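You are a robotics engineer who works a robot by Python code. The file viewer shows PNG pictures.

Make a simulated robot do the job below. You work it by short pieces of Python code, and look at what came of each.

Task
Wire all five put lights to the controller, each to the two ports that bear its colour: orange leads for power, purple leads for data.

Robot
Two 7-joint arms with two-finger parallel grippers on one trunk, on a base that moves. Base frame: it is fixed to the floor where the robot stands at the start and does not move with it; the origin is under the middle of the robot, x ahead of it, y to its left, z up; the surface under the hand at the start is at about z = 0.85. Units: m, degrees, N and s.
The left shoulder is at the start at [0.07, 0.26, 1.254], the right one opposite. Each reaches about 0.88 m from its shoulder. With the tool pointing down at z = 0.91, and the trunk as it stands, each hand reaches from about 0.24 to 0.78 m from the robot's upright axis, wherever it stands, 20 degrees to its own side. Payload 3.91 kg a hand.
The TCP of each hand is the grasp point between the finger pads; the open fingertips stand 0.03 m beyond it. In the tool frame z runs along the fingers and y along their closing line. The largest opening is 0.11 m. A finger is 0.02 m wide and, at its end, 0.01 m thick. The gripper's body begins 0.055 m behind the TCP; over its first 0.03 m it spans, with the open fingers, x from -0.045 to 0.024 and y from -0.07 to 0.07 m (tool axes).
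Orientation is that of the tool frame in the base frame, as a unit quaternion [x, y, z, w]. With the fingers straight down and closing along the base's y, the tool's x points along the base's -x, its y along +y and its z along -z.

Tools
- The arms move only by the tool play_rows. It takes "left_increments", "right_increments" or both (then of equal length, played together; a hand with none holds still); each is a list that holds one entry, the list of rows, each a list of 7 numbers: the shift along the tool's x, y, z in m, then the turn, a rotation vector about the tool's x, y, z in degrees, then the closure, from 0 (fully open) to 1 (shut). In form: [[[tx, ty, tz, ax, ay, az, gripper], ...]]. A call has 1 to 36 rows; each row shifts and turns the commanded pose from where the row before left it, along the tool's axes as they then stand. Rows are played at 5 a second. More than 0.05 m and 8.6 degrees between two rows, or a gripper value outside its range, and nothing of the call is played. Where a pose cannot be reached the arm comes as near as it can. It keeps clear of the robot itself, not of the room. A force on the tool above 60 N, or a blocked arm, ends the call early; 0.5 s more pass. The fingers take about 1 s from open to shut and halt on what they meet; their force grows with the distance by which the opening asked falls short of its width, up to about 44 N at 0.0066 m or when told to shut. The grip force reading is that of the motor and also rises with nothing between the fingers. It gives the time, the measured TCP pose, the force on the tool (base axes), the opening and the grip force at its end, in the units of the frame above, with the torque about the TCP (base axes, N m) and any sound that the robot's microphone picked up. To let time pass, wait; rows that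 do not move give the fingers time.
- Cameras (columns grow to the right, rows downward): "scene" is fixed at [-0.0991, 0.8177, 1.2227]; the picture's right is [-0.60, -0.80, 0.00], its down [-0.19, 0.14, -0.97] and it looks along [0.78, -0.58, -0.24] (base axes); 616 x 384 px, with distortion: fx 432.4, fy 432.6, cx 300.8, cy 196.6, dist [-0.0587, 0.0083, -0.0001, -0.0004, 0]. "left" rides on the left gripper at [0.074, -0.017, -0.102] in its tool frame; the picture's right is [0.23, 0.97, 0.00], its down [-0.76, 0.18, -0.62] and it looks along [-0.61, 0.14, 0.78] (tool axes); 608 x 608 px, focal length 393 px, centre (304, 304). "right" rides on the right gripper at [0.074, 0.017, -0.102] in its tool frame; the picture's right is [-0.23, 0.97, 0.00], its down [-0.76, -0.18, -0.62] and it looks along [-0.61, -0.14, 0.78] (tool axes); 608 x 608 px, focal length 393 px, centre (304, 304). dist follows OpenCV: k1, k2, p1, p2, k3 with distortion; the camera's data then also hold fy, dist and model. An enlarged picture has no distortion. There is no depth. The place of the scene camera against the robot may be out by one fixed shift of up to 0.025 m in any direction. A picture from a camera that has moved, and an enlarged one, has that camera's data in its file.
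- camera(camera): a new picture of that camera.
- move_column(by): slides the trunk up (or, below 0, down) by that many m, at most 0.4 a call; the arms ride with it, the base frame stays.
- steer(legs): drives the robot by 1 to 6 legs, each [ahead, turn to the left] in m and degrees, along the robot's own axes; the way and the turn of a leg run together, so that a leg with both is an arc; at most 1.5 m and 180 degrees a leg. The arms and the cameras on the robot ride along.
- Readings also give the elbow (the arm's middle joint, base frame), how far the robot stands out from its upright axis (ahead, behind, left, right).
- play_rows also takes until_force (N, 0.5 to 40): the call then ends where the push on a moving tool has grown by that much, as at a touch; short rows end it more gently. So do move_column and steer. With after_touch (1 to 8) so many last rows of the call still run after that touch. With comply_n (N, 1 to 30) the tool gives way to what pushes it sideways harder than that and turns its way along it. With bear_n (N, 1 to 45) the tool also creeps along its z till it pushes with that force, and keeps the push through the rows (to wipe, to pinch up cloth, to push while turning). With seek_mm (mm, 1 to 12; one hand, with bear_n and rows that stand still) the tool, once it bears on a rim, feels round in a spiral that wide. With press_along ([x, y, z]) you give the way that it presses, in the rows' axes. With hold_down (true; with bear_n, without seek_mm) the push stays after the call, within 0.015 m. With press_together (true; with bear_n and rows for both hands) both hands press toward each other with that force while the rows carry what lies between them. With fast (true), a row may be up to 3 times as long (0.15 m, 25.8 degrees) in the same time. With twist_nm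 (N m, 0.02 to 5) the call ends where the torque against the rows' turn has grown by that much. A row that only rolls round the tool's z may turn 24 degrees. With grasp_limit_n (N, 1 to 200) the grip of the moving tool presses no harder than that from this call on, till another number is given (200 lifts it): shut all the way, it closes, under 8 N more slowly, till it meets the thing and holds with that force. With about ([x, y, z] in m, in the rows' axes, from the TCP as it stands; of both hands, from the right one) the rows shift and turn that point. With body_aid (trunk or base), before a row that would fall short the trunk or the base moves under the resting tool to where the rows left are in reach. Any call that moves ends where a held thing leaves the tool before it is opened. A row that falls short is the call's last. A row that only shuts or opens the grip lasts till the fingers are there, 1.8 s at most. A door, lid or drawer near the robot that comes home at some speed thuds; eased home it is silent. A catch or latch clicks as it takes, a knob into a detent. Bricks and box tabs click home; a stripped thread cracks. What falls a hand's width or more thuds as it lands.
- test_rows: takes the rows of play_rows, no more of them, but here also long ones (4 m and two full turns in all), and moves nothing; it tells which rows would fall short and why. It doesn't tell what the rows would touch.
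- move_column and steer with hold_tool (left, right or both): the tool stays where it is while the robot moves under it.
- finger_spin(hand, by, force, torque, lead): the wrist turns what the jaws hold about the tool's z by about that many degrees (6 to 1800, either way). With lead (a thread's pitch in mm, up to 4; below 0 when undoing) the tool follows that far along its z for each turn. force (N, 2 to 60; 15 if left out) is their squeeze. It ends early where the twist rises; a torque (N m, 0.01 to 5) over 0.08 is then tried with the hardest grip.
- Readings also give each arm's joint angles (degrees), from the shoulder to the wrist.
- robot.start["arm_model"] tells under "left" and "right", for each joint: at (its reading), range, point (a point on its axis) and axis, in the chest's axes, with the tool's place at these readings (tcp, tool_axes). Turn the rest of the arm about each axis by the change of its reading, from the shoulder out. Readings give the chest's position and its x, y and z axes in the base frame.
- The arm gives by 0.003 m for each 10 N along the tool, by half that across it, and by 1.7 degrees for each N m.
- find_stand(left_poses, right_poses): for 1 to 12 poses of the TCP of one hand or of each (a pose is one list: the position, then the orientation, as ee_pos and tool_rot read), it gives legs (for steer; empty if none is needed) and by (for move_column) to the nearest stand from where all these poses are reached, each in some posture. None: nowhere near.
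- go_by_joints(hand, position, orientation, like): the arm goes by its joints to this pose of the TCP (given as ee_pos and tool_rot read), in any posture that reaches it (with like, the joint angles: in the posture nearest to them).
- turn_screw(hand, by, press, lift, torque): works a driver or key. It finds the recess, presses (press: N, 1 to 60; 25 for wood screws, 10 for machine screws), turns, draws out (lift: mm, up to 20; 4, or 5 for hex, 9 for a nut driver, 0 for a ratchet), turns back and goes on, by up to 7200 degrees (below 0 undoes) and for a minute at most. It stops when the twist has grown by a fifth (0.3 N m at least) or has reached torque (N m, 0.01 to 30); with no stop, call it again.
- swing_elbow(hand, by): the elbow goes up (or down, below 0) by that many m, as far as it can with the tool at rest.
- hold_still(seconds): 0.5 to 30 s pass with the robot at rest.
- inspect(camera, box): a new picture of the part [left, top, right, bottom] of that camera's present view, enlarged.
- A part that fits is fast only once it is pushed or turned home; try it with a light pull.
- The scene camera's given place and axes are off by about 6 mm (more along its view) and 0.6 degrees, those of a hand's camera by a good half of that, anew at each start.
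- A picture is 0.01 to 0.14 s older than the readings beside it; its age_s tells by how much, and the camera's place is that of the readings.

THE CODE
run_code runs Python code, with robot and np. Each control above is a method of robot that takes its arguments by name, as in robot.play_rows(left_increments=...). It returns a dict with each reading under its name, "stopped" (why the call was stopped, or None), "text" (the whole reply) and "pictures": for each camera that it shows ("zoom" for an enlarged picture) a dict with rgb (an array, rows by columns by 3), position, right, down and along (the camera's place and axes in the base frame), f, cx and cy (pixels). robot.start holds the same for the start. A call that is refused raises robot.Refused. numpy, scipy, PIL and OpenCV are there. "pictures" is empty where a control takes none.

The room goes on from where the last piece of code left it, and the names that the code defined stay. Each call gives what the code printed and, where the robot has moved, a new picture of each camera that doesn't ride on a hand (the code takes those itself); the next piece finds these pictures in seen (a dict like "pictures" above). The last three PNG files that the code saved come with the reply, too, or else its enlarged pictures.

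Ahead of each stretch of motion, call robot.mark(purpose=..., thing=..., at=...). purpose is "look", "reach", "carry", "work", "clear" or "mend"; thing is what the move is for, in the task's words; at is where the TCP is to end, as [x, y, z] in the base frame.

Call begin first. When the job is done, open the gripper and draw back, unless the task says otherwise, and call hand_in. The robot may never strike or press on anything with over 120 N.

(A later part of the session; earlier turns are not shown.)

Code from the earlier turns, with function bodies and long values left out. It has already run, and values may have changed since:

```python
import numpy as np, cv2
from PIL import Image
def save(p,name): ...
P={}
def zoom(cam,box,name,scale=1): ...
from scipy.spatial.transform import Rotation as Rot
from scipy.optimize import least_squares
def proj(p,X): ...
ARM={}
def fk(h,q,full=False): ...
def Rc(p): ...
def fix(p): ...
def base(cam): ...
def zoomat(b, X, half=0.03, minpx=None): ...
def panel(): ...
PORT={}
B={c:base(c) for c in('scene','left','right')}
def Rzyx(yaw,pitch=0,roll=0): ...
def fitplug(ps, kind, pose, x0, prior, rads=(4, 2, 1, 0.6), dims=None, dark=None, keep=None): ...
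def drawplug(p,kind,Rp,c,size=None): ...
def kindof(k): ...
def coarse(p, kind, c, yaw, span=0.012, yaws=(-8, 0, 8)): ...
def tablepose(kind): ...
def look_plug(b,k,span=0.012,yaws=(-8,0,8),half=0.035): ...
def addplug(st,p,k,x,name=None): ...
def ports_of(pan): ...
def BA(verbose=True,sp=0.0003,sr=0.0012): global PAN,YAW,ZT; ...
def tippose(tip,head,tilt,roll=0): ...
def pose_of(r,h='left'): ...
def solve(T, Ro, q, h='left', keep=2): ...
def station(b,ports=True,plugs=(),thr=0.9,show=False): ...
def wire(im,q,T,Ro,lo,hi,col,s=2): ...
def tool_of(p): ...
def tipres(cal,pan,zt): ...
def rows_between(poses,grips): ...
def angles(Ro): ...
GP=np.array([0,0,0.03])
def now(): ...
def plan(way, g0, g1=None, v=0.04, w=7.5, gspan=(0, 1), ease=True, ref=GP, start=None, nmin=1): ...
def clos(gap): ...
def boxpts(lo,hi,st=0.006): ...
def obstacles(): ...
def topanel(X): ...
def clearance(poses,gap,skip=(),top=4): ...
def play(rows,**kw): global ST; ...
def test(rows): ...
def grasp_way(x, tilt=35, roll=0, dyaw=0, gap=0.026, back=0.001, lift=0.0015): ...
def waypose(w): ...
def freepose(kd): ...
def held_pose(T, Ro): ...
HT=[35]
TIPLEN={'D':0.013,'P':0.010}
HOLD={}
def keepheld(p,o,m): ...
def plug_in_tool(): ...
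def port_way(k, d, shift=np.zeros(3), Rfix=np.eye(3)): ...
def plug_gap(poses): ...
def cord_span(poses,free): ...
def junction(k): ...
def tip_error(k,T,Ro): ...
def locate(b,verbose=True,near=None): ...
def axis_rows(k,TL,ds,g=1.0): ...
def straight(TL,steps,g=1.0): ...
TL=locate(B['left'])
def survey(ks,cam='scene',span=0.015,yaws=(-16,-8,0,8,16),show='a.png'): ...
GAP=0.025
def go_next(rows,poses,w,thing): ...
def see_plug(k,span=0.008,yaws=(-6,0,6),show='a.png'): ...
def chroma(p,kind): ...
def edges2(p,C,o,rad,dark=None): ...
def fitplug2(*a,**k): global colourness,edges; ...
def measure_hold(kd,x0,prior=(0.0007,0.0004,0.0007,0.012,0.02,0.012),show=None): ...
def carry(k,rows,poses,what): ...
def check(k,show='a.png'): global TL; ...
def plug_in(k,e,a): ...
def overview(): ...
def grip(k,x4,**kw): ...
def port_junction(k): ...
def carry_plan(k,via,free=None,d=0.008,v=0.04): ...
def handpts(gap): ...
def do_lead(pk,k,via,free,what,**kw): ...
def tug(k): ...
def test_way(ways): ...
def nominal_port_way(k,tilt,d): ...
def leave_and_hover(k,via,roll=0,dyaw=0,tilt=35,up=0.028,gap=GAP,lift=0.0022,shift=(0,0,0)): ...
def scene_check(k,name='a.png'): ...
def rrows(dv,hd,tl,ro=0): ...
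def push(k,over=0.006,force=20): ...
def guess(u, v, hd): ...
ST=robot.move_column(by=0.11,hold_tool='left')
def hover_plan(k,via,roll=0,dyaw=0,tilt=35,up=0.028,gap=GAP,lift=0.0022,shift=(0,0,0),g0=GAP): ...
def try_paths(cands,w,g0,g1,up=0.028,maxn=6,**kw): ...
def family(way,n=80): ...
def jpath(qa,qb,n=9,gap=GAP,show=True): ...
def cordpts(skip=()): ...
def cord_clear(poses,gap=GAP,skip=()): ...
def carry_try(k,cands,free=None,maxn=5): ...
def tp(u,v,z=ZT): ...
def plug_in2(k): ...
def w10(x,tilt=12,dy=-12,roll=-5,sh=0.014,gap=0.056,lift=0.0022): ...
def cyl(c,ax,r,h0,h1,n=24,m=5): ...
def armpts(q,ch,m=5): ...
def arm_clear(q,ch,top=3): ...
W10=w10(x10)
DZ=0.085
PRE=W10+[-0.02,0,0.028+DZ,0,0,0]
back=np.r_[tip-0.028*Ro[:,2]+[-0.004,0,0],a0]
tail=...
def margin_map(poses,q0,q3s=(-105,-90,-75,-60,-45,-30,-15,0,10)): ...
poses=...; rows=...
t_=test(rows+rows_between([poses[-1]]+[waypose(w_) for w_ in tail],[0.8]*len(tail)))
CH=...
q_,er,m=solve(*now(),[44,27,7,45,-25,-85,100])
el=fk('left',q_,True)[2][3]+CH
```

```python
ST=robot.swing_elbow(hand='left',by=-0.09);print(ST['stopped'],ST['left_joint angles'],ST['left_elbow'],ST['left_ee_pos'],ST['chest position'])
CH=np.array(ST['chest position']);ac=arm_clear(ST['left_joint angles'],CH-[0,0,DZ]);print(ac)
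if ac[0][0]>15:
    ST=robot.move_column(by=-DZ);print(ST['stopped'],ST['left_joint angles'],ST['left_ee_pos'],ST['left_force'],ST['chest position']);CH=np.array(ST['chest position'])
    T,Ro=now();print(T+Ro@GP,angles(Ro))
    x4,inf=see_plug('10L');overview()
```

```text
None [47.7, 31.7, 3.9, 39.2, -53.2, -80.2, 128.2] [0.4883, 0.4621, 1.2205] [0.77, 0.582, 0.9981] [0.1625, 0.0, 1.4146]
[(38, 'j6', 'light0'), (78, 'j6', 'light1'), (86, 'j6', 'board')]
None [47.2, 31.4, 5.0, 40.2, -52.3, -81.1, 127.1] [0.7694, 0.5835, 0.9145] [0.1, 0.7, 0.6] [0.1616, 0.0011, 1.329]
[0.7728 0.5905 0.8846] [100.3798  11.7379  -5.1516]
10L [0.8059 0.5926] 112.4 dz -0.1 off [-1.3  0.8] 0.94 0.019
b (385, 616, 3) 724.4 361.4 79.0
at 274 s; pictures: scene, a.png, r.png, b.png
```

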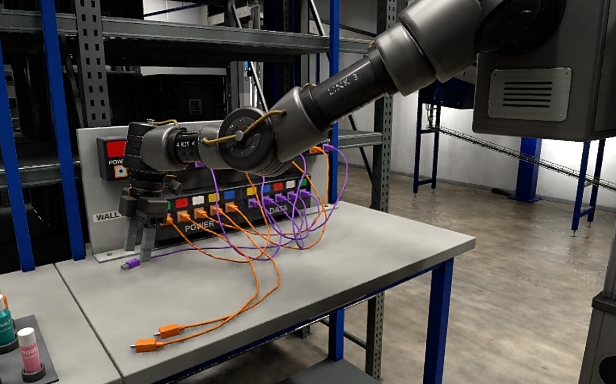

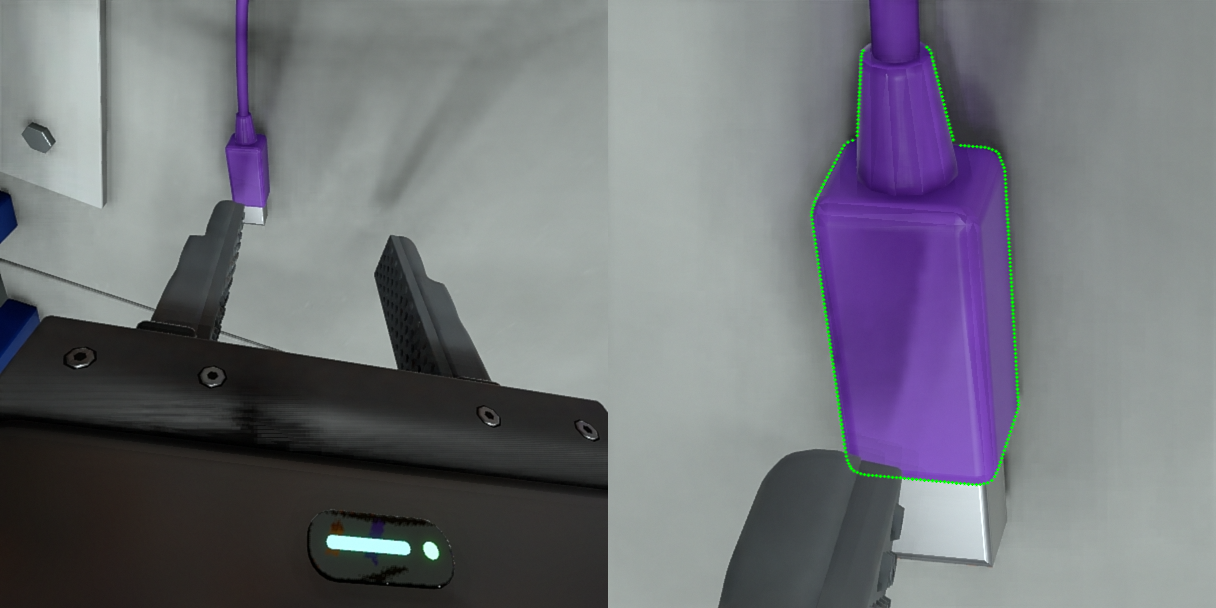

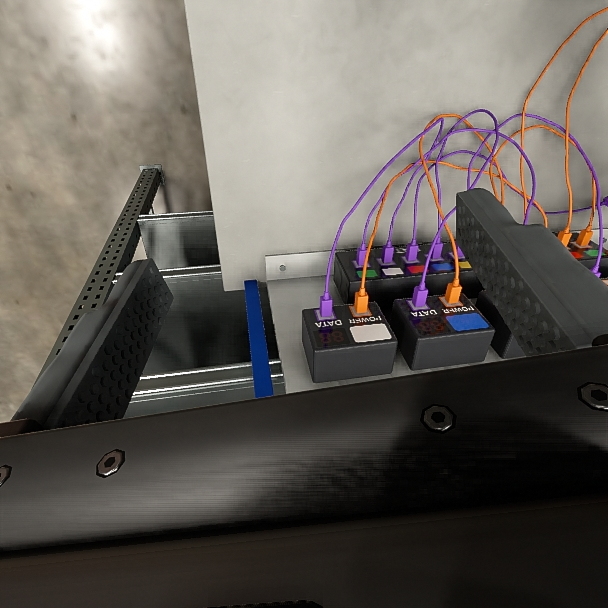

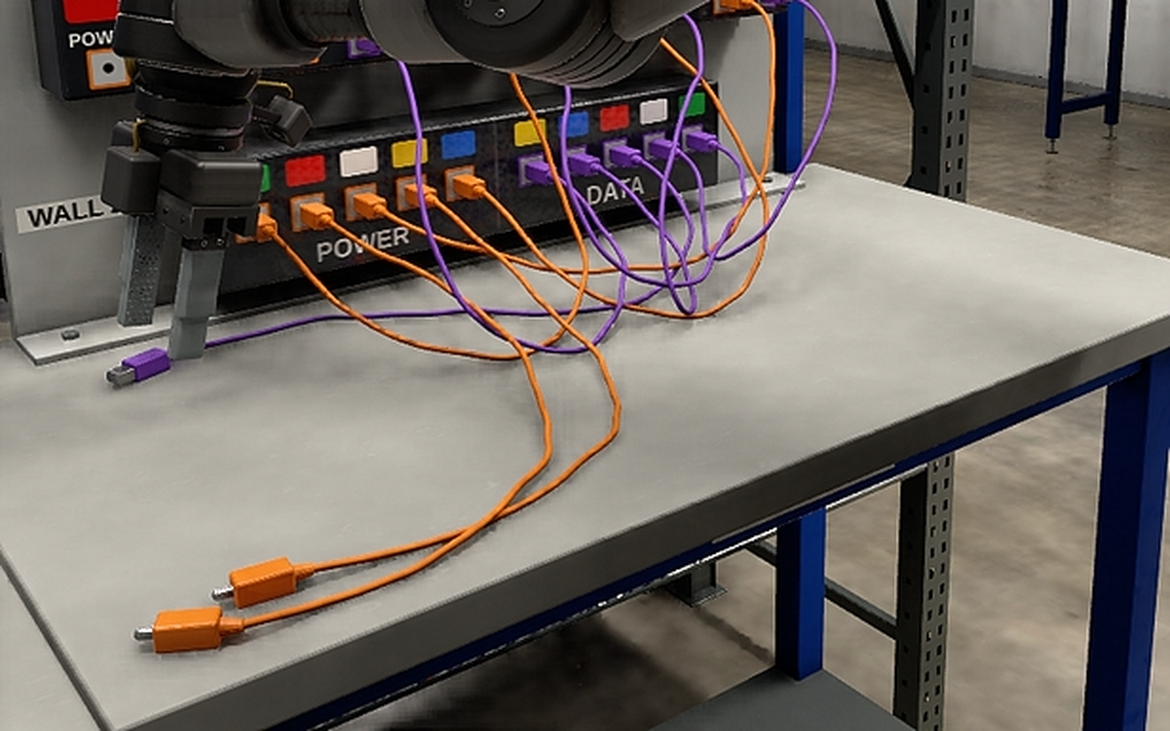

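```python
for dy,roll,sh,gap in [(-12,-4,0.007,0.040),(-13,-4,0.008,0.042),(-14,-4,0.006,0.039),(-12,-6,0.005,0.036),(-14,-3,0.009,0.044)]:
    w=w10(x4,12,dy,roll,sh,gap,lift=0.002);ps=[waypose(w)];q_,er,m=solve(*ps[0],ST['left_joint angles'])
    print(dy,roll,sh,gap,w.round(4),clearance(ps,gap,skip=('table',),top=4),cord_clear(ps,gap),q_.round(),arm_clear(q_,CH,1))
zoom('scene',[105,150,225,280],'b',1.9)
T,Ro=now();p=P['b'];p['cam']='scene';q=fix(p);im=cv2.resize(p['rgb'],None,fx=1.9,fy=1.9,interpolation=cv2.INTER_CUBIC)
H=handpts(0.056)
for k_,col in (('cam',(0,255,0)),):
    for u_ in proj(q,H[k_]@Ro.T+T)*1.9: cv2.circle(im,(int(u_[0]),int(u_[1])),1,col,-1)
Image.fromarray(im).save('a.png')
```

```text
-12 -4 0.007 0.04 [  0.7989   0.5919   0.8545 100.4013  12.      -4.    ] [('cam', 'ctrl', 10.5, 0), ('body', 'light0', 15.0, 0), ('cam', 'cPgreen', 15.7, 0), ('body', 'ctrl', 19.4, 0)] (25, 0) [ 50.  24.   5.  31.  -2. -78.  81.] [(15, 'j6', 'light0')]
-13 -4 0.008 0.042 [ 0.7979  0.5919  0.8546 99.4013 12.     -4.    ] [('cam', 'ctrl', 13.6, 0), ('cam', 'cPgreen', 16.3, 0), ('body', 'light0', 17.3, 0), ('body', 'ctrl', 21.3, 0)] (25, 0) [ 49.  25.   5.  32.  -5. -78.  83.] [(19, 'j6', 'light0')]
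-14 -4 0.006 0.039 [ 0.7999  0.5923  0.8544 98.4013 12.     -4.    ] [('cam', 'ctrl', 13.6, 0), ('cam', 'cPgreen', 16.2, 0), ('body', 'light0', 16.7, 0), ('body', 'ctrl', 20.3, 0)] (25, 0) [ 50.  25.   5.  31.  -4. -77.  81.] [(17, 'j6', 'light0')]
-12 -6 0.005 0.036 [  0.8009   0.5922   0.8552 100.4013  12.      -6.    ] [('cam', 'ctrl', 12.6, 0), ('cam', 'cPgreen', 16.7, 0), ('body', 'light0', 19.1, 0), ('body', 'ctrl', 21.8, 0)] (26, 0) [ 48.  26.   5.  34. -11. -77.  90.] [(26, 'j6', 'light0')]
-14 -3 0.009 0.044 [ 0.7969  0.5919  0.8541 98.4013 12.     -3.    ] [('cam', 'ctrl', 14.6, 0), ('cam', 'cPgreen', 15.7, 0), ('body', 'light0', 16.7, 0), ('body', 'ctrl', 21.1, 0)] (25, 0) [ 50.  24.   5.  30.  -2. -78.  79.] [(15, 'j6', 'light0')]
b (385, 616, 3) 1265.0 709.3 137.7
at 274 s; pictures: b.png, a.png
```

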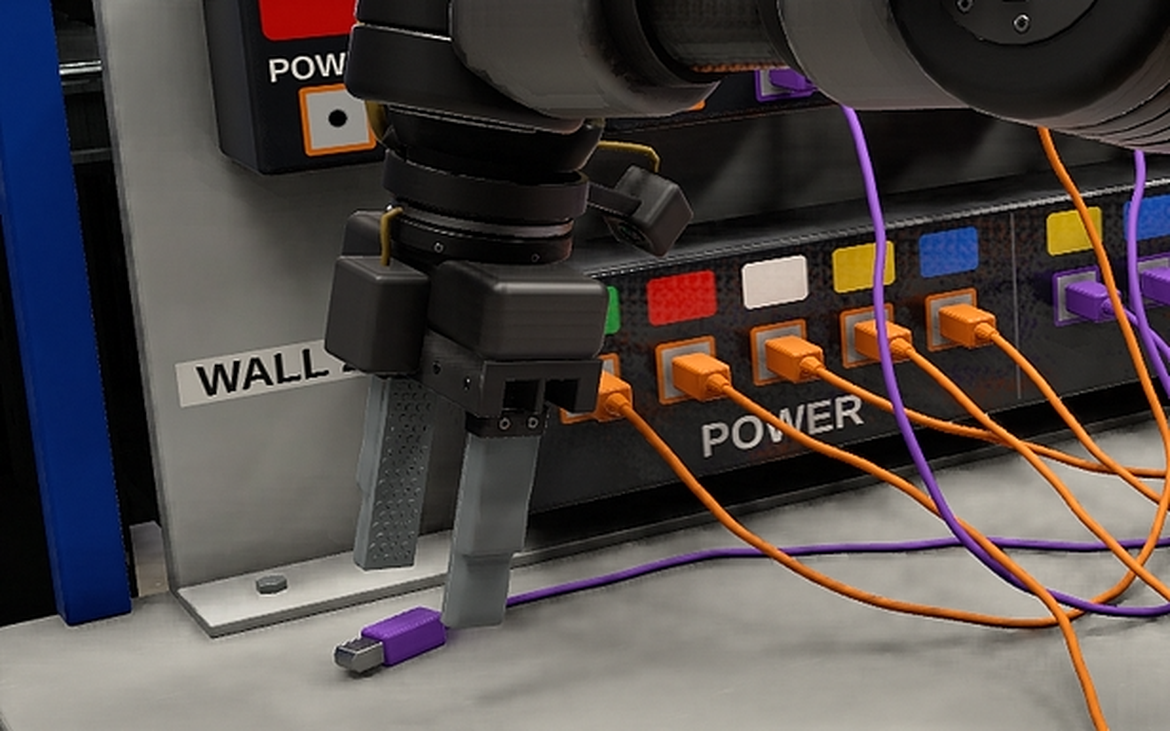

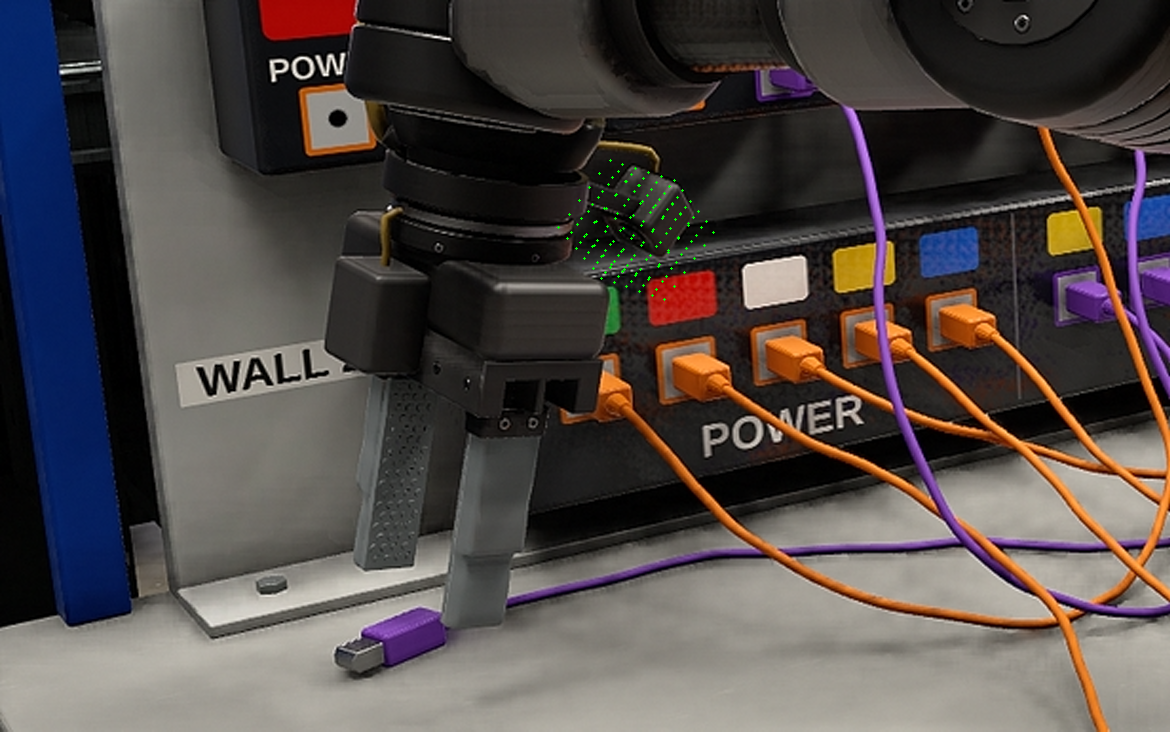

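```python
G10=0.043;w=w10(x4,12,-12,-4.5,0.007,G10,lift=0.0022)+[0,0,x4[3],0,0,0]
rows,poses=plan([w+[0,0,0.018,0,0,0],w],clos(0.056),clos(G10),v=0.010,gspan=(0,0.6))
print(len(rows),clearance(poses,G10,top=4),test(rows))
if test(rows)=='every row is in reach':
    play(rows);print(w,arm_clear(ST['left_joint angles'],np.array(ST['chest position'])))
    x4b,inf=see_plug('10L');T,Ro=now();print('plug in tool',Ro.T@(freepose('D')(x4b)[1]-T)*1000,clearance([(T,Ro)],G10))
    B['scene']=base('scene');zoom('scene',[105,180,205,285],'b',1.6)
```

```text
7 [('finger', 'table', 1.9, 7), ('cam', 'ctrl', 11.5, 7), ('body', 'light0', 15.5, 4), ('cam', 'cPgreen', 16.4, 7)] every row is in reach
t 275.9 stop None tip [0.7991 0.5922 0.854 ] [100.4  12.1  -4.5] F [-0.5, 0.4, 0.5] gap 0.0437 0.0 q [ 56.  29.  -7.  20. -30. -69. 110.] ee-cam [-1.   0.5  0. ]
  | left joints allow a turn about the tool's z of: [280.0, -130.0]
[  0.7989   0.5919   0.855  100.4013  12.      -4.5   ] [(20, 'j6', 'light0'), (41, 'j6', 'light1'), (68, 'j6', 'board')]
10L [0.8056 0.5922] 112.4 dz -0.6 off [-1.6  0.3] 0.99 0.019
plug in tool [ 1.3287 -6.3733 30.3569] [('finger', 'table', 0.9, 0), ('cam', 'ctrl', 11.2, 0), ('cam', 'cPgreen', 15.2, 0), ('body', 'light0', 16.2, 0)]
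b (385, 616, 3) 1563.8 840.6 60.6
at 276 s; pictures: scene, a.png, b.png
```

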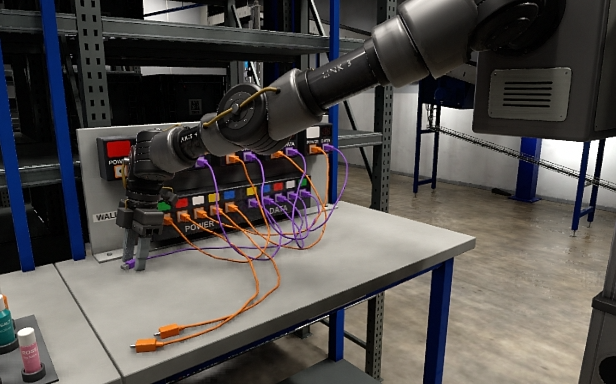

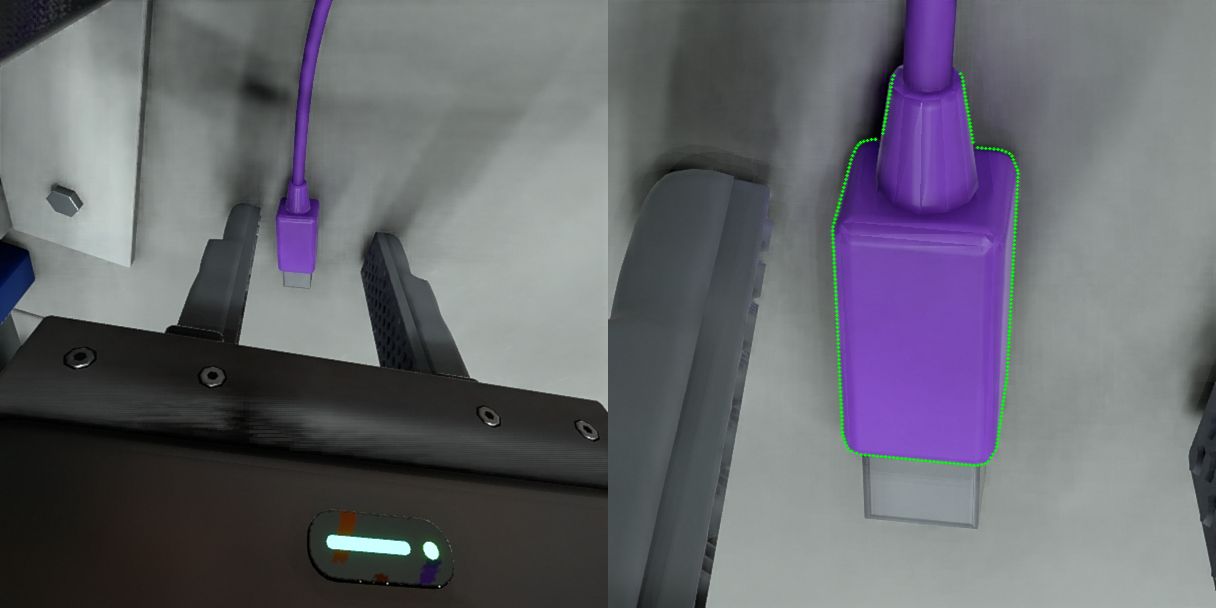

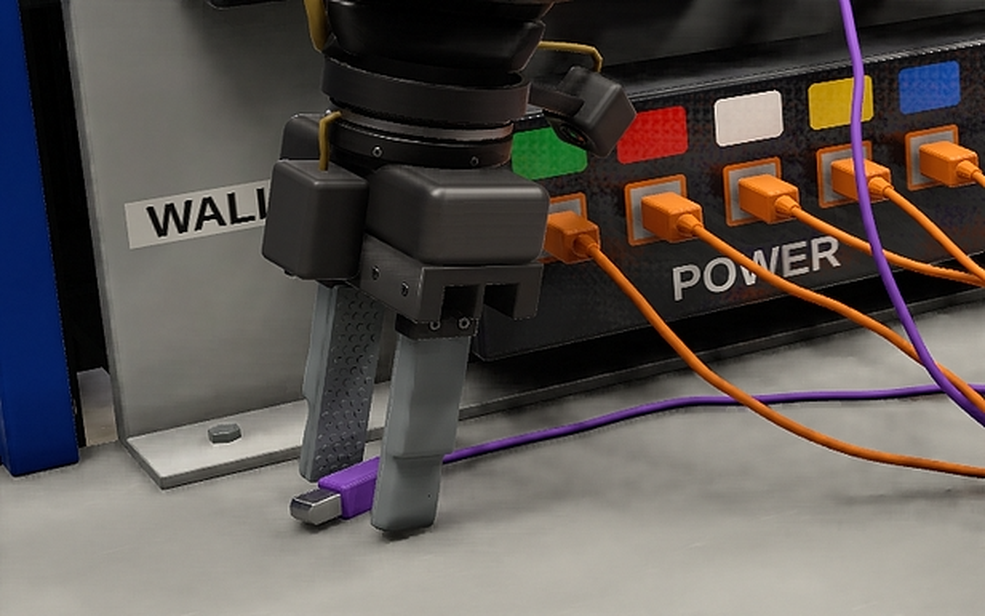

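```python
HT[0]=12
play([[0,0,0.0004,0,0,0,clos(0.026)],[0,0,0.0006,0,0,0,1.0],[0,0,0,0,0,0,1.0]])
x=measure_hold('D',np.array([0.0013,0.0003,0.0296,0,0,0]),prior=(0.001,0.0006,0.0007,0.06,0.03,0.04),show='a.png')
B['scene']=base('scene');zoom('scene',[110,240,170,280],'b',1.6)
```

```text
t 277.0 stop None tip [0.7992 0.5923 0.8529] [100.3  12.1  -4.5] F [-0.6, 1.2, 1.0] gap 0.0138 44.3 q [ 56.  29.  -7.  21. -31. -69. 110.] ee-cam [ 1.7  0.3 -1.7]
  | left joints allow a turn about the tool's z of: [280.0, -130.0]
hold [-2.35  0.51 29.89] [ 0.13 -1.51  0.42] 0.65 0.043 [0.28 0.11 0.52]
b (385, 616, 3) 4077.8 1839.4 -411.9
at 277 s; pictures: scene, a.png, b.png
```

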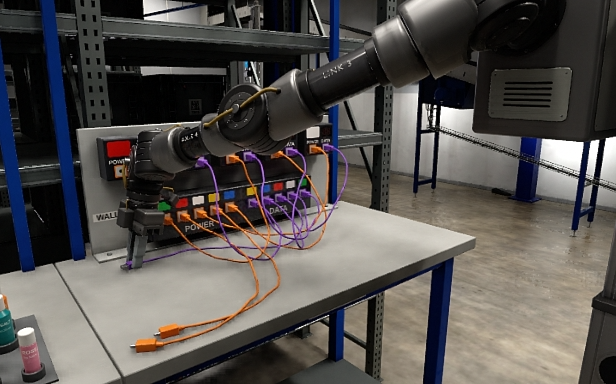

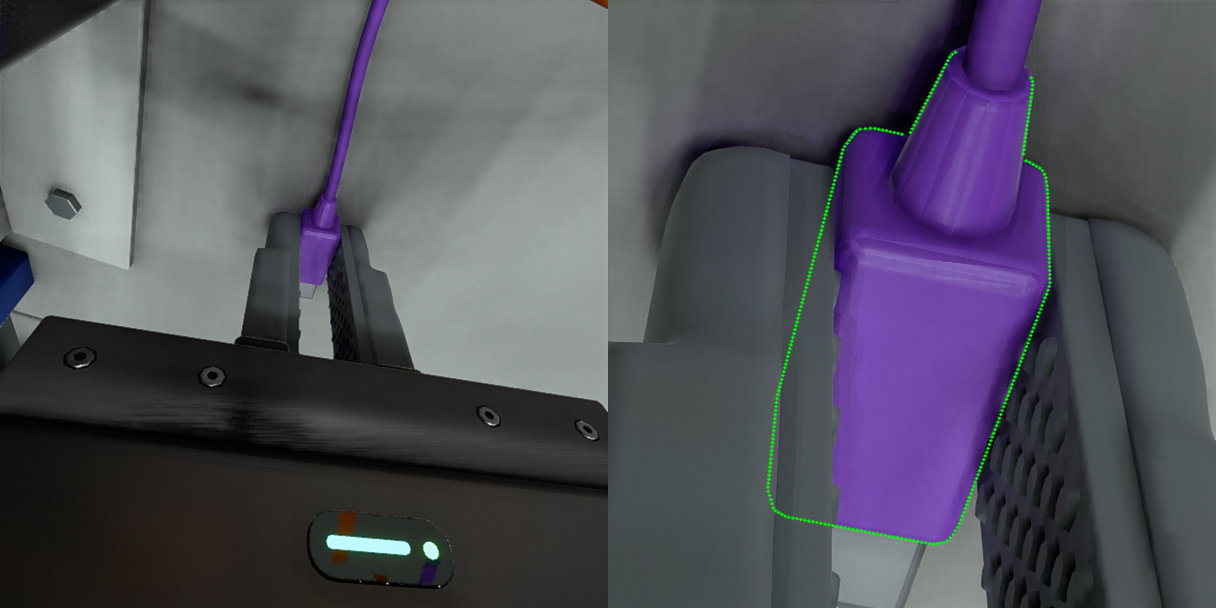

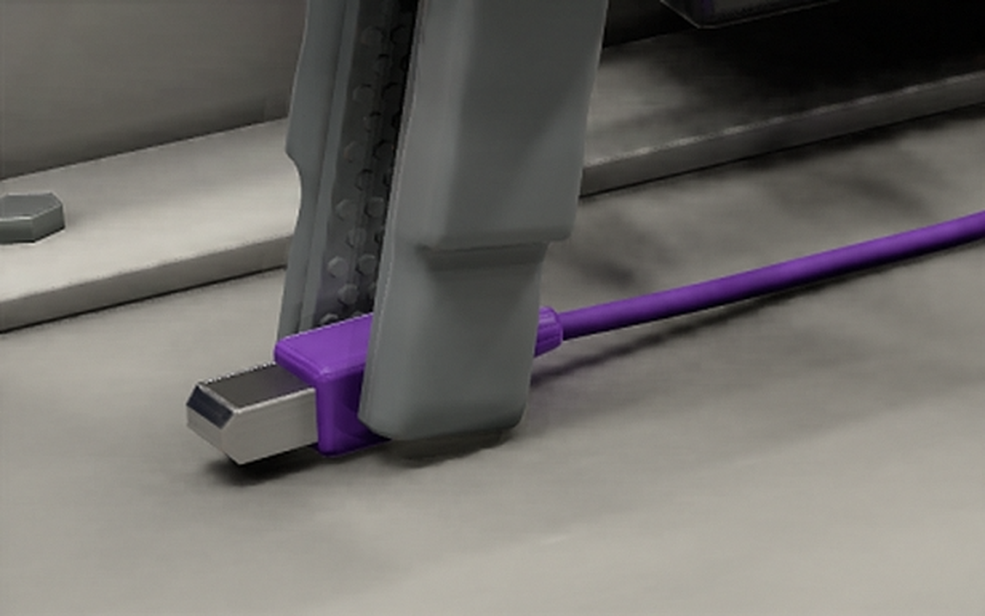

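```python
via=[[0.787,0.585,0.885,97,12,-4],[0.765,0.555,0.975,55,12,-1],[0.775,0.535,1.03,15,12,0]]
rows,poses=carry_plan('lDred',via,'cDred',v=0.03)
tl=[waypose(port_way('lDred',d)) for d in(0.0,-0.01,-0.0185)]
t_=test(rows+rows_between([poses[-1]]+tl,[1]*3));print(t_,cord_clear(poses,0.015),clearance([waypose(port_way('lDred',-0.0125))],GAP,top=4))
print([np.round(T_+R_@GP,3).tolist() for T_,R_ in poses])
if t_=='every row is in reach':
    i=[j for j,(T_,R_) in enumerate(poses) if (T_+R_@GP)[2]>1.015][0]
    robot.mark(purpose='carry',thing='purple data lead of the red light',at=poses[-1][0].tolist())
    play(rows[:i]);overview()
```

```text
16 [('cam', 'ctrl', 11.4, 0), ('cam', 'cPgreen', 14.1, 0), ('body', 'light0', 16.3, 0), ('body', 'ctrl', 20.0, 0)] tip gap 8.0 span 0.414 left hand would fall short: row 11, 12, 13, 14 (row 11: the arm would meet the robot's body; short by 0.011 m and 8.0 degrees; another posture of the arm reaches the last pose; with body_aid the robot looks for a place from which the rows are in reach)
left hand would fall short: row 11, 12, 13, 14 (row 11: the arm would meet the robot's body; short by 0.011 m and 8.0 degrees; another posture of the arm reaches the last pose; with body_aid the robot looks for a place from which the rows are in reach) (23, 0) [('finger', 'light0', 6.2, 0), ('shank', 'light0', 10.3, 0), ('body', 'light0', 18.5, 0), ('body', 'light1', 19.5, 0)]
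[[0.799, 0.592, 0.853], [0.794, 0.589, 0.866], [0.785, 0.583, 0.893], [0.777, 0.576, 0.916], [0.773, 0.57, 0.933], [0.769, 0.565, 0.947], [0.766, 0.561, 0.959], [0.765, 0.556, 0.971], [0.765, 0.552, 0.984], [0.766, 0.547, 0.995], [0.768, 0.543, 1.005], [0.77, 0.54, 1.015], [0.773, 0.536, 1.025], [0.778, 0.534, 1.036], [0.791, 0.531, 1.046], [0.813, 0.531, 1.048], [0.824, 0.531, 1.047]]
at 277 s; pictures: scene
```

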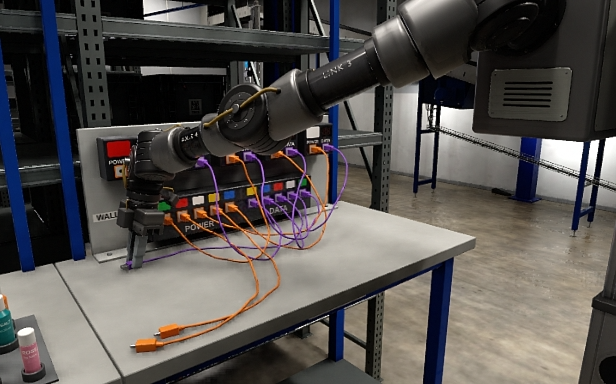

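```python
print(port_way('lDred',0.008))
we=port_way('lDred',0.008);n,t,Z=panel();goodc=[]
for t1,t2,x1,x2,h1,h2,z1,z2,dd in [(22,22,0.765,0.78,55,15,0.965,1.02,0.024),(22,22,0.765,0.785,45,8,0.95,1.0,0.016),(28,25,0.765,0.785,45,8,0.95,1.0,0.016),(28,25,0.77,0.79,50,10,0.96,1.01,0.012),(20,18,0.775,0.795,45,5,0.95,1.0,0.012),(30,30,0.765,0.795,45,3,0.95,1.02,0.012)]:
    via=[[0.787,0.585,0.885,95,14,-4],[x1,0.56,z1,h1,t1,-1],[x2,0.54,z2,h2,t2,0]]
    rows,poses=plan(via+[np.r_[we[:3]-dd*n+[0,0,-0.001],we[3:]],we],1,v=0.03,w=8)
    t_=test(rows+rows_between([poses[-1]]+tl,[1]*3));print(via[1:],len(rows),clearance(poses[1:],0.015,skip=('table',),top=1),cord_clear(poses[2:],0.015),plug_gap(poses),t_[:150])
    if t_=='every row is in reach': goodc.append((rows,poses))
```

```text
[ 0.8238  0.5314  1.0472  1.5731 10.494  -0.4277]
[[0.765, 0.56, 0.965, 55, 22, -1], [0.78, 0.54, 1.02, 15, 22, 0]] 16 [('body', 'ctrl', 21.4, 0)] (40, 2) 8.0 left hand would fall short: row 12, 13, 14 (row 12: the arm would meet the robot's body; short by 0.013 m and 8.0 degrees; another posture of the arm 
[[0.765, 0.56, 0.95, 45, 22, -1], [0.785, 0.54, 1.0, 8, 22, 0]] 17 [('cam', 'ctrl', 20.8, 0)] (43, 2) 8.0 every row is in reach
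[[0.765, 0.56, 0.95, 45, 28, -1], [0.785, 0.54, 1.0, 8, 25, 0]] 17 [('cam', 'ctrl', 21.2, 0)] (37, 4) 8.0 every row is in reach
[[0.77, 0.56, 0.96, 50, 28, -1], [0.79, 0.54, 1.01, 10, 25, 0]] 17 [('cam', 'ctrl', 21.2, 0)] (35, 4) 8.0 every row is in reach
[[0.775, 0.56, 0.95, 45, 20, -1], [0.795, 0.54, 1.0, 5, 18, 0]] 17 [('cam', 'ctrl', 21.0, 0)] (44, 2) 8.0 every row is in reach
[[0.765, 0.56, 0.95, 45, 30, -1], [0.795, 0.54, 1.02, 3, 30, 0]] 18 [('cam', 'ctrl', 21.3, 0)] (34, 4) 8.0 every row is in reach
at 277 s; pictures: scene
```

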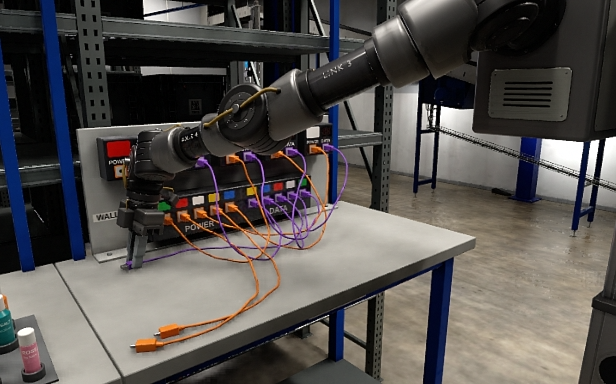

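```python
m1=np.array([0.772,0.575,0.885,75,16,-2])
rowsA,posesA=plan([[0.789,0.586,0.872,97,12,-4],m1],1,v=0.025,w=8)
print(len(rowsA),clearance(posesA[1:],0.015,skip=('table',),top=3),cord_clear(posesA,0.015))
lift_=[(posesA[-1][0]+[0,0,z],posesA[-1][1]) for z in np.linspace(0,DZ,5)];print(clearance(lift_,0.015,skip=('table',),top=2),cord_clear(lift_,0.015))
viaB=[[0.778,0.545,1.015,25,16,0]]
rowsB,posesB=plan(viaB+[np.r_[we[:3]-0.02*n,we[3:]],we],1,v=0.03,w=8,start=lift_[-1])
print(len(rowsB),clearance(posesB,0.015,skip=('table',),top=2),cord_clear(posesB,0.015),plug_gap(posesB))
print(test(rowsA+rowsB+rows_between([posesB[-1]]+tl,[1]*3)))
CH0=CH.copy();CH=CH0+[0,0,DZ]
for P_ in (posesB[5],posesB[-1],tl[-1]):
    q_,er,m=solve(*P_,[55,20,15,50,0,-100,-20]);print(q_.round(),round(er,4),m)
CH=CH0
```

```text
6 [('cam', 'ctrl', 18.4, 0), ('body', 'light0', 20.9, 0), ('body', 'ctrl', 22.4, 0)] (23, 0)
[('body', 'light0', 33.6, 3), ('body', 'cPgreen', 34.9, 0)] (47, 1)
12 [('body', 'light0', 25.4, 12), ('finger', 'light0', 26.7, 12)] (64, 0) 8.0
every row is in reach
[ 34.  18.  15.  71.  15. -94.   4.] 0.0 20.94336323001349
[ 50.  18.  15.  55.  27. -98. -48.] 0.0 16.774631601226247
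[ 58.  17.  15.  40.  34. -90. -55.] 0.0 25.09666898217712
at 277 s; pictures: scene
```

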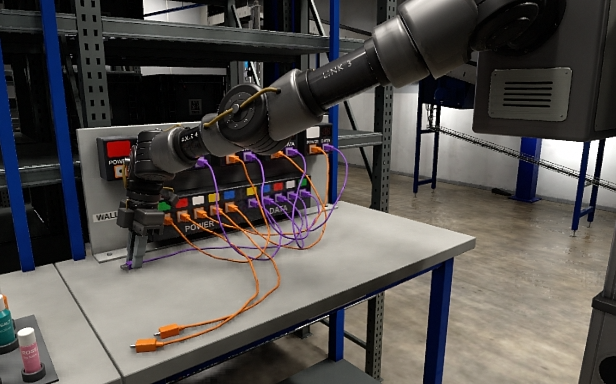

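```python
robot.mark(purpose='carry',thing='purple data lead of the red light',at=posesB[-1][0].tolist())
play(rowsA)
ST=robot.move_column(by=0.08);print(ST['stopped'],ST['left_joint angles'],ST['left_force'],ST['chest position']);CH=np.array(ST['chest position'])
T,Ro=now();print(T+Ro@GP,angles(Ro))
measure_hold('D',HOLD['x'],show='a.png');overview()
```

```text
t 278.7 stop None tip [0.7716 0.5738 0.8848] [75.  16.1 -1.7] F [0.2, 0.4, 0.4] gap 0.0138 44.1 q [ 45.  33.  -1.  46. -65. -77. 119.] ee-cam [ 0.2  0.8 -1.5]
  | left joints allow a turn about the tool's z of: [360.0, -280.0]
None [45.1, 32.7, -1.2, 46.2, -64.1, -77.2, 118.5] [-0.4, 0.1, -0.5] [0.1623, 0.0006, 1.4088]
[0.7722 0.5741 0.9638] [75.0774 16.1049 -1.8274]
hold [-2.63  0.59 30.36] [ 0.09 -1.46  0.33] 0.64 0.045 [0.23 0.1  0.44]
b (385, 616, 3) 724.4 361.4 79.0
at 280 s; pictures: scene, a.png, r.png, b.png
```

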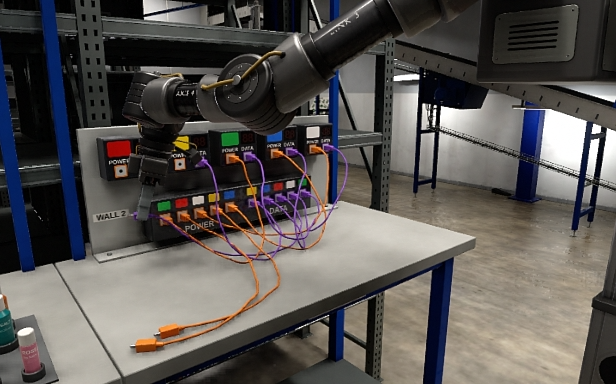

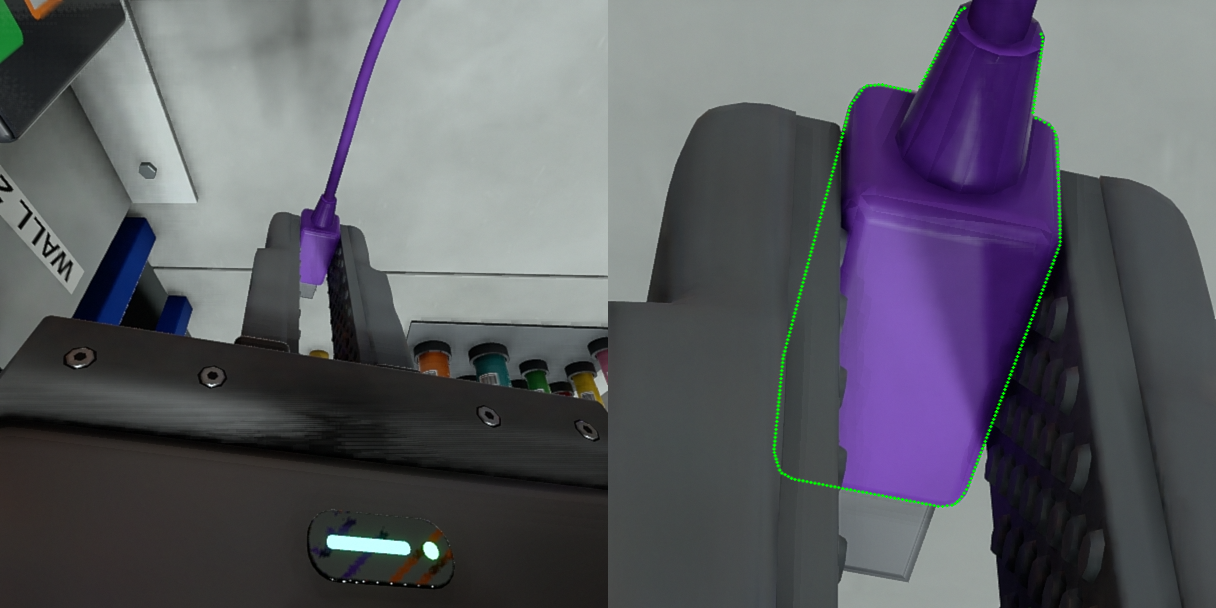

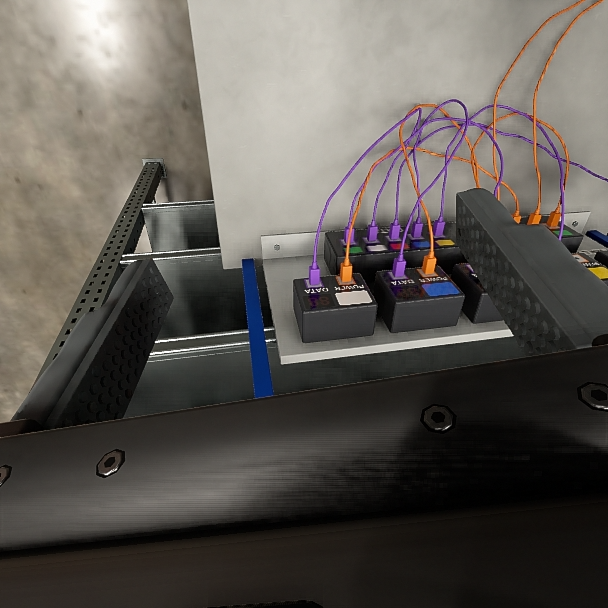

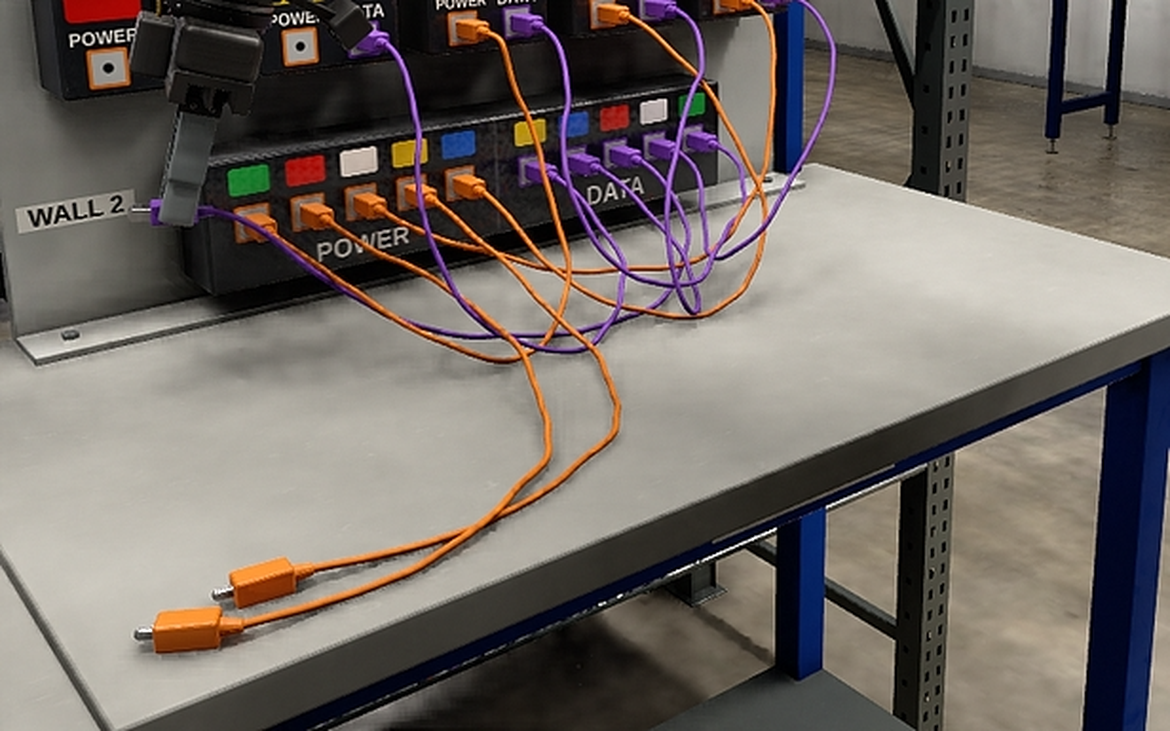

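```python
we=port_way('lDred',0.008);tl=[waypose(port_way('lDred',d)) for d in(0.0,-0.01,-0.0185)]
rows,poses=plan([[0.778,0.545,1.015,25,16,0],np.r_[we[:3]-0.02*n,we[3:]],we],1,v=0.03,w=8)
t_=test(rows+rows_between([poses[-1]]+tl,[1]*3));print(len(rows),t_,clearance(poses,0.015,skip=('table',),top=2),plug_gap(poses))
if t_=='every row is in reach':
    e,a=carry('lDred',rows,poses,'purple data lead of the red light');overview()
```

```text
12 every row is in reach [('body', 'light0', 26.0, 12), ('finger', 'light0', 27.1, 12)] 8.0
t 283.2 stop None tip [0.822  0.5315 1.05  ] [ 1.4 10.4 -0.5] F [0.2, 0.4, -0.1] gap 0.0138 44.0 q [ 56.  25.  26.  40. -66. -92.  32.] ee-cam [1.  0.4 1. ]
  | left joints allow a turn about the tool's z of: [230.0, -280.0]
hold [-2.73  0.54 30.41] [ 0.2  -2.4  -0.07] 0.54 0.054 [0.23 0.09 0.43]
locate {'cPgreen': (45, 0.05), 'cPred': (40, 0.07), 'cPwhite': (37, 0.15), 'lPred': (33, 0.01), 'lDred': (26, 0.02), 'lPyellow': (76, 0.02)} dT [ 0.19  0.03 -0.26] dR [-0.01 -0.05  0.05] band -0.06
tip against port [-9.15  0.13  2.51] [-0.53 -0.87 -0.03]
b (385, 616, 3) 724.4 361.4 79.0
at 283 s; pictures: scene, a.png, r.png, b.png
```

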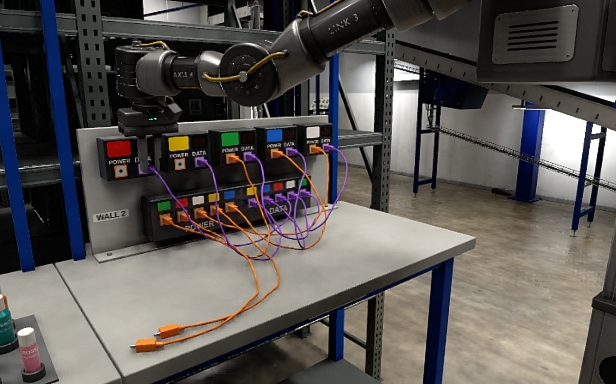

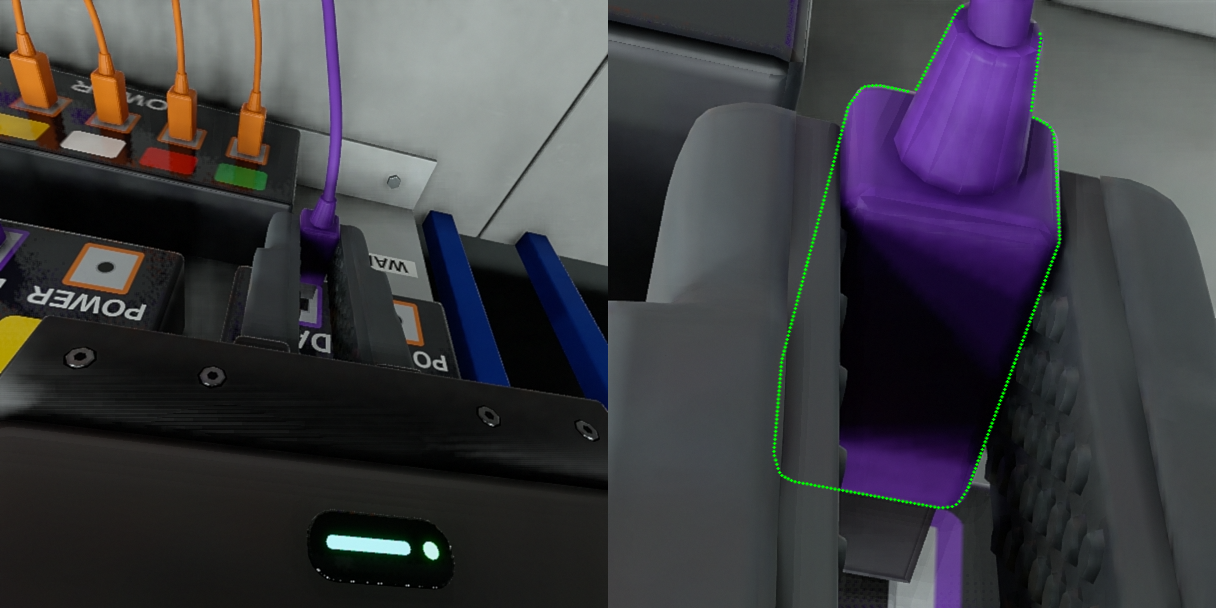

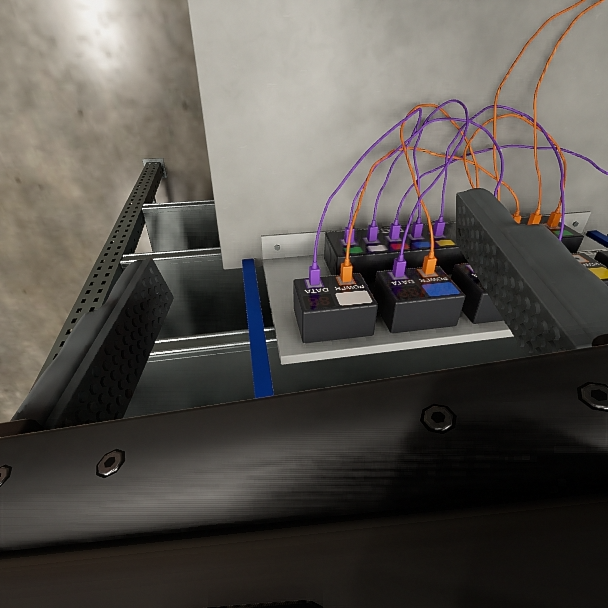

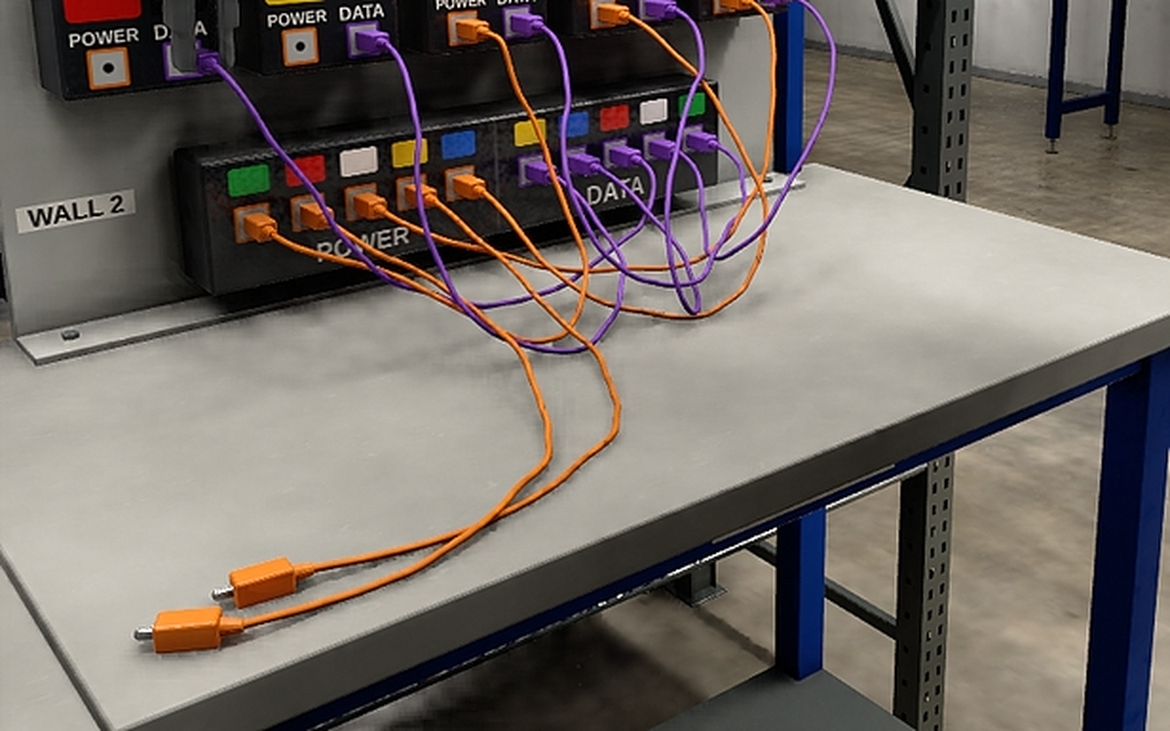

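```python
B['scene']=base('scene');scene_check('lDred')
```

```text
scene says (right, up) [0.85 1.84] 18 0.019
at 283 s; pictures: a.png
```

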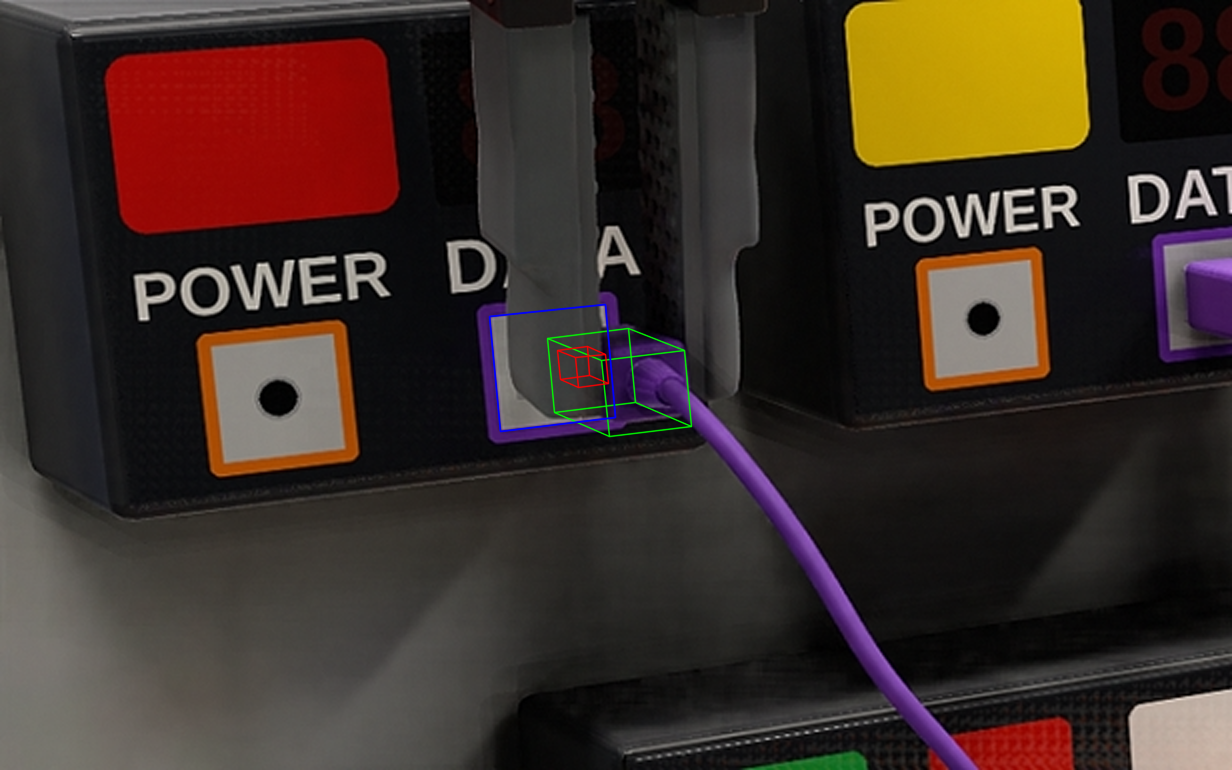

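```python
T,Ro=tool_of(B['left']);ph=zoomat(B['left'],T+Ro@HOLD['x'][:3],0.022)
for z0 in (0.0304,0.0295,0.0287):
    xx,inf=fitplug2([ph],'D',held_pose(T,Ro),np.r_[-0.0027+(0.0304-z0)*0.5,0.0003,z0,0,-0.02,0],np.array([0.002,0.001,0.00002,0.02,0.05,0.02]),rads=(1,0.7,0.5),keep=keepheld)
    print((xx[:3]*1000).round(2),np.degrees(xx[3:]).round(2),inf['frac'],inf['med'])
    Rp,c=held_pose(*TL)(xx);ps_=zoomat(B['scene'],c,0.02);q=fix(ps_)
    y,inf=fitplug2([ps_],'D',lambda y:(Rp,c+y[0]*q['right']+np.array([0,0,y[1]])),np.zeros(2),np.array([0.002,0.002]),rads=(2,1,0.7),keep=lambda p,o,m:m[:,0]<-0.011)
    print('   scene residual',(y*1000).round(2),'tip',((c+Rp[:,0]*(0.014+TIPLEN['D'])-PORT['lDred'])*1000).round(2))
```

```text
[-2.74  0.56 30.4 ] [ 0.26 -2.34 -0.27] 0.51 0.049
   scene residual [0.89 1.82] tip [-9.14 -0.09  2.49]
[-2.27  0.39 29.5 ] [ 0.4  -1.01 -0.26] 0.5 0.041
   scene residual [0.48 0.83] tip [-9.77 -0.21  2.68]
[-1.86  0.24 28.7 ] [ 0.58  0.23 -0.13] 0.51 0.052
   scene residual [ 0.14 -0.07] tip [-10.32  -0.29   2.81]
at 283 s; pictures: 1532_zoom.png, 1533_zoom.png, 1534_zoom.png
```

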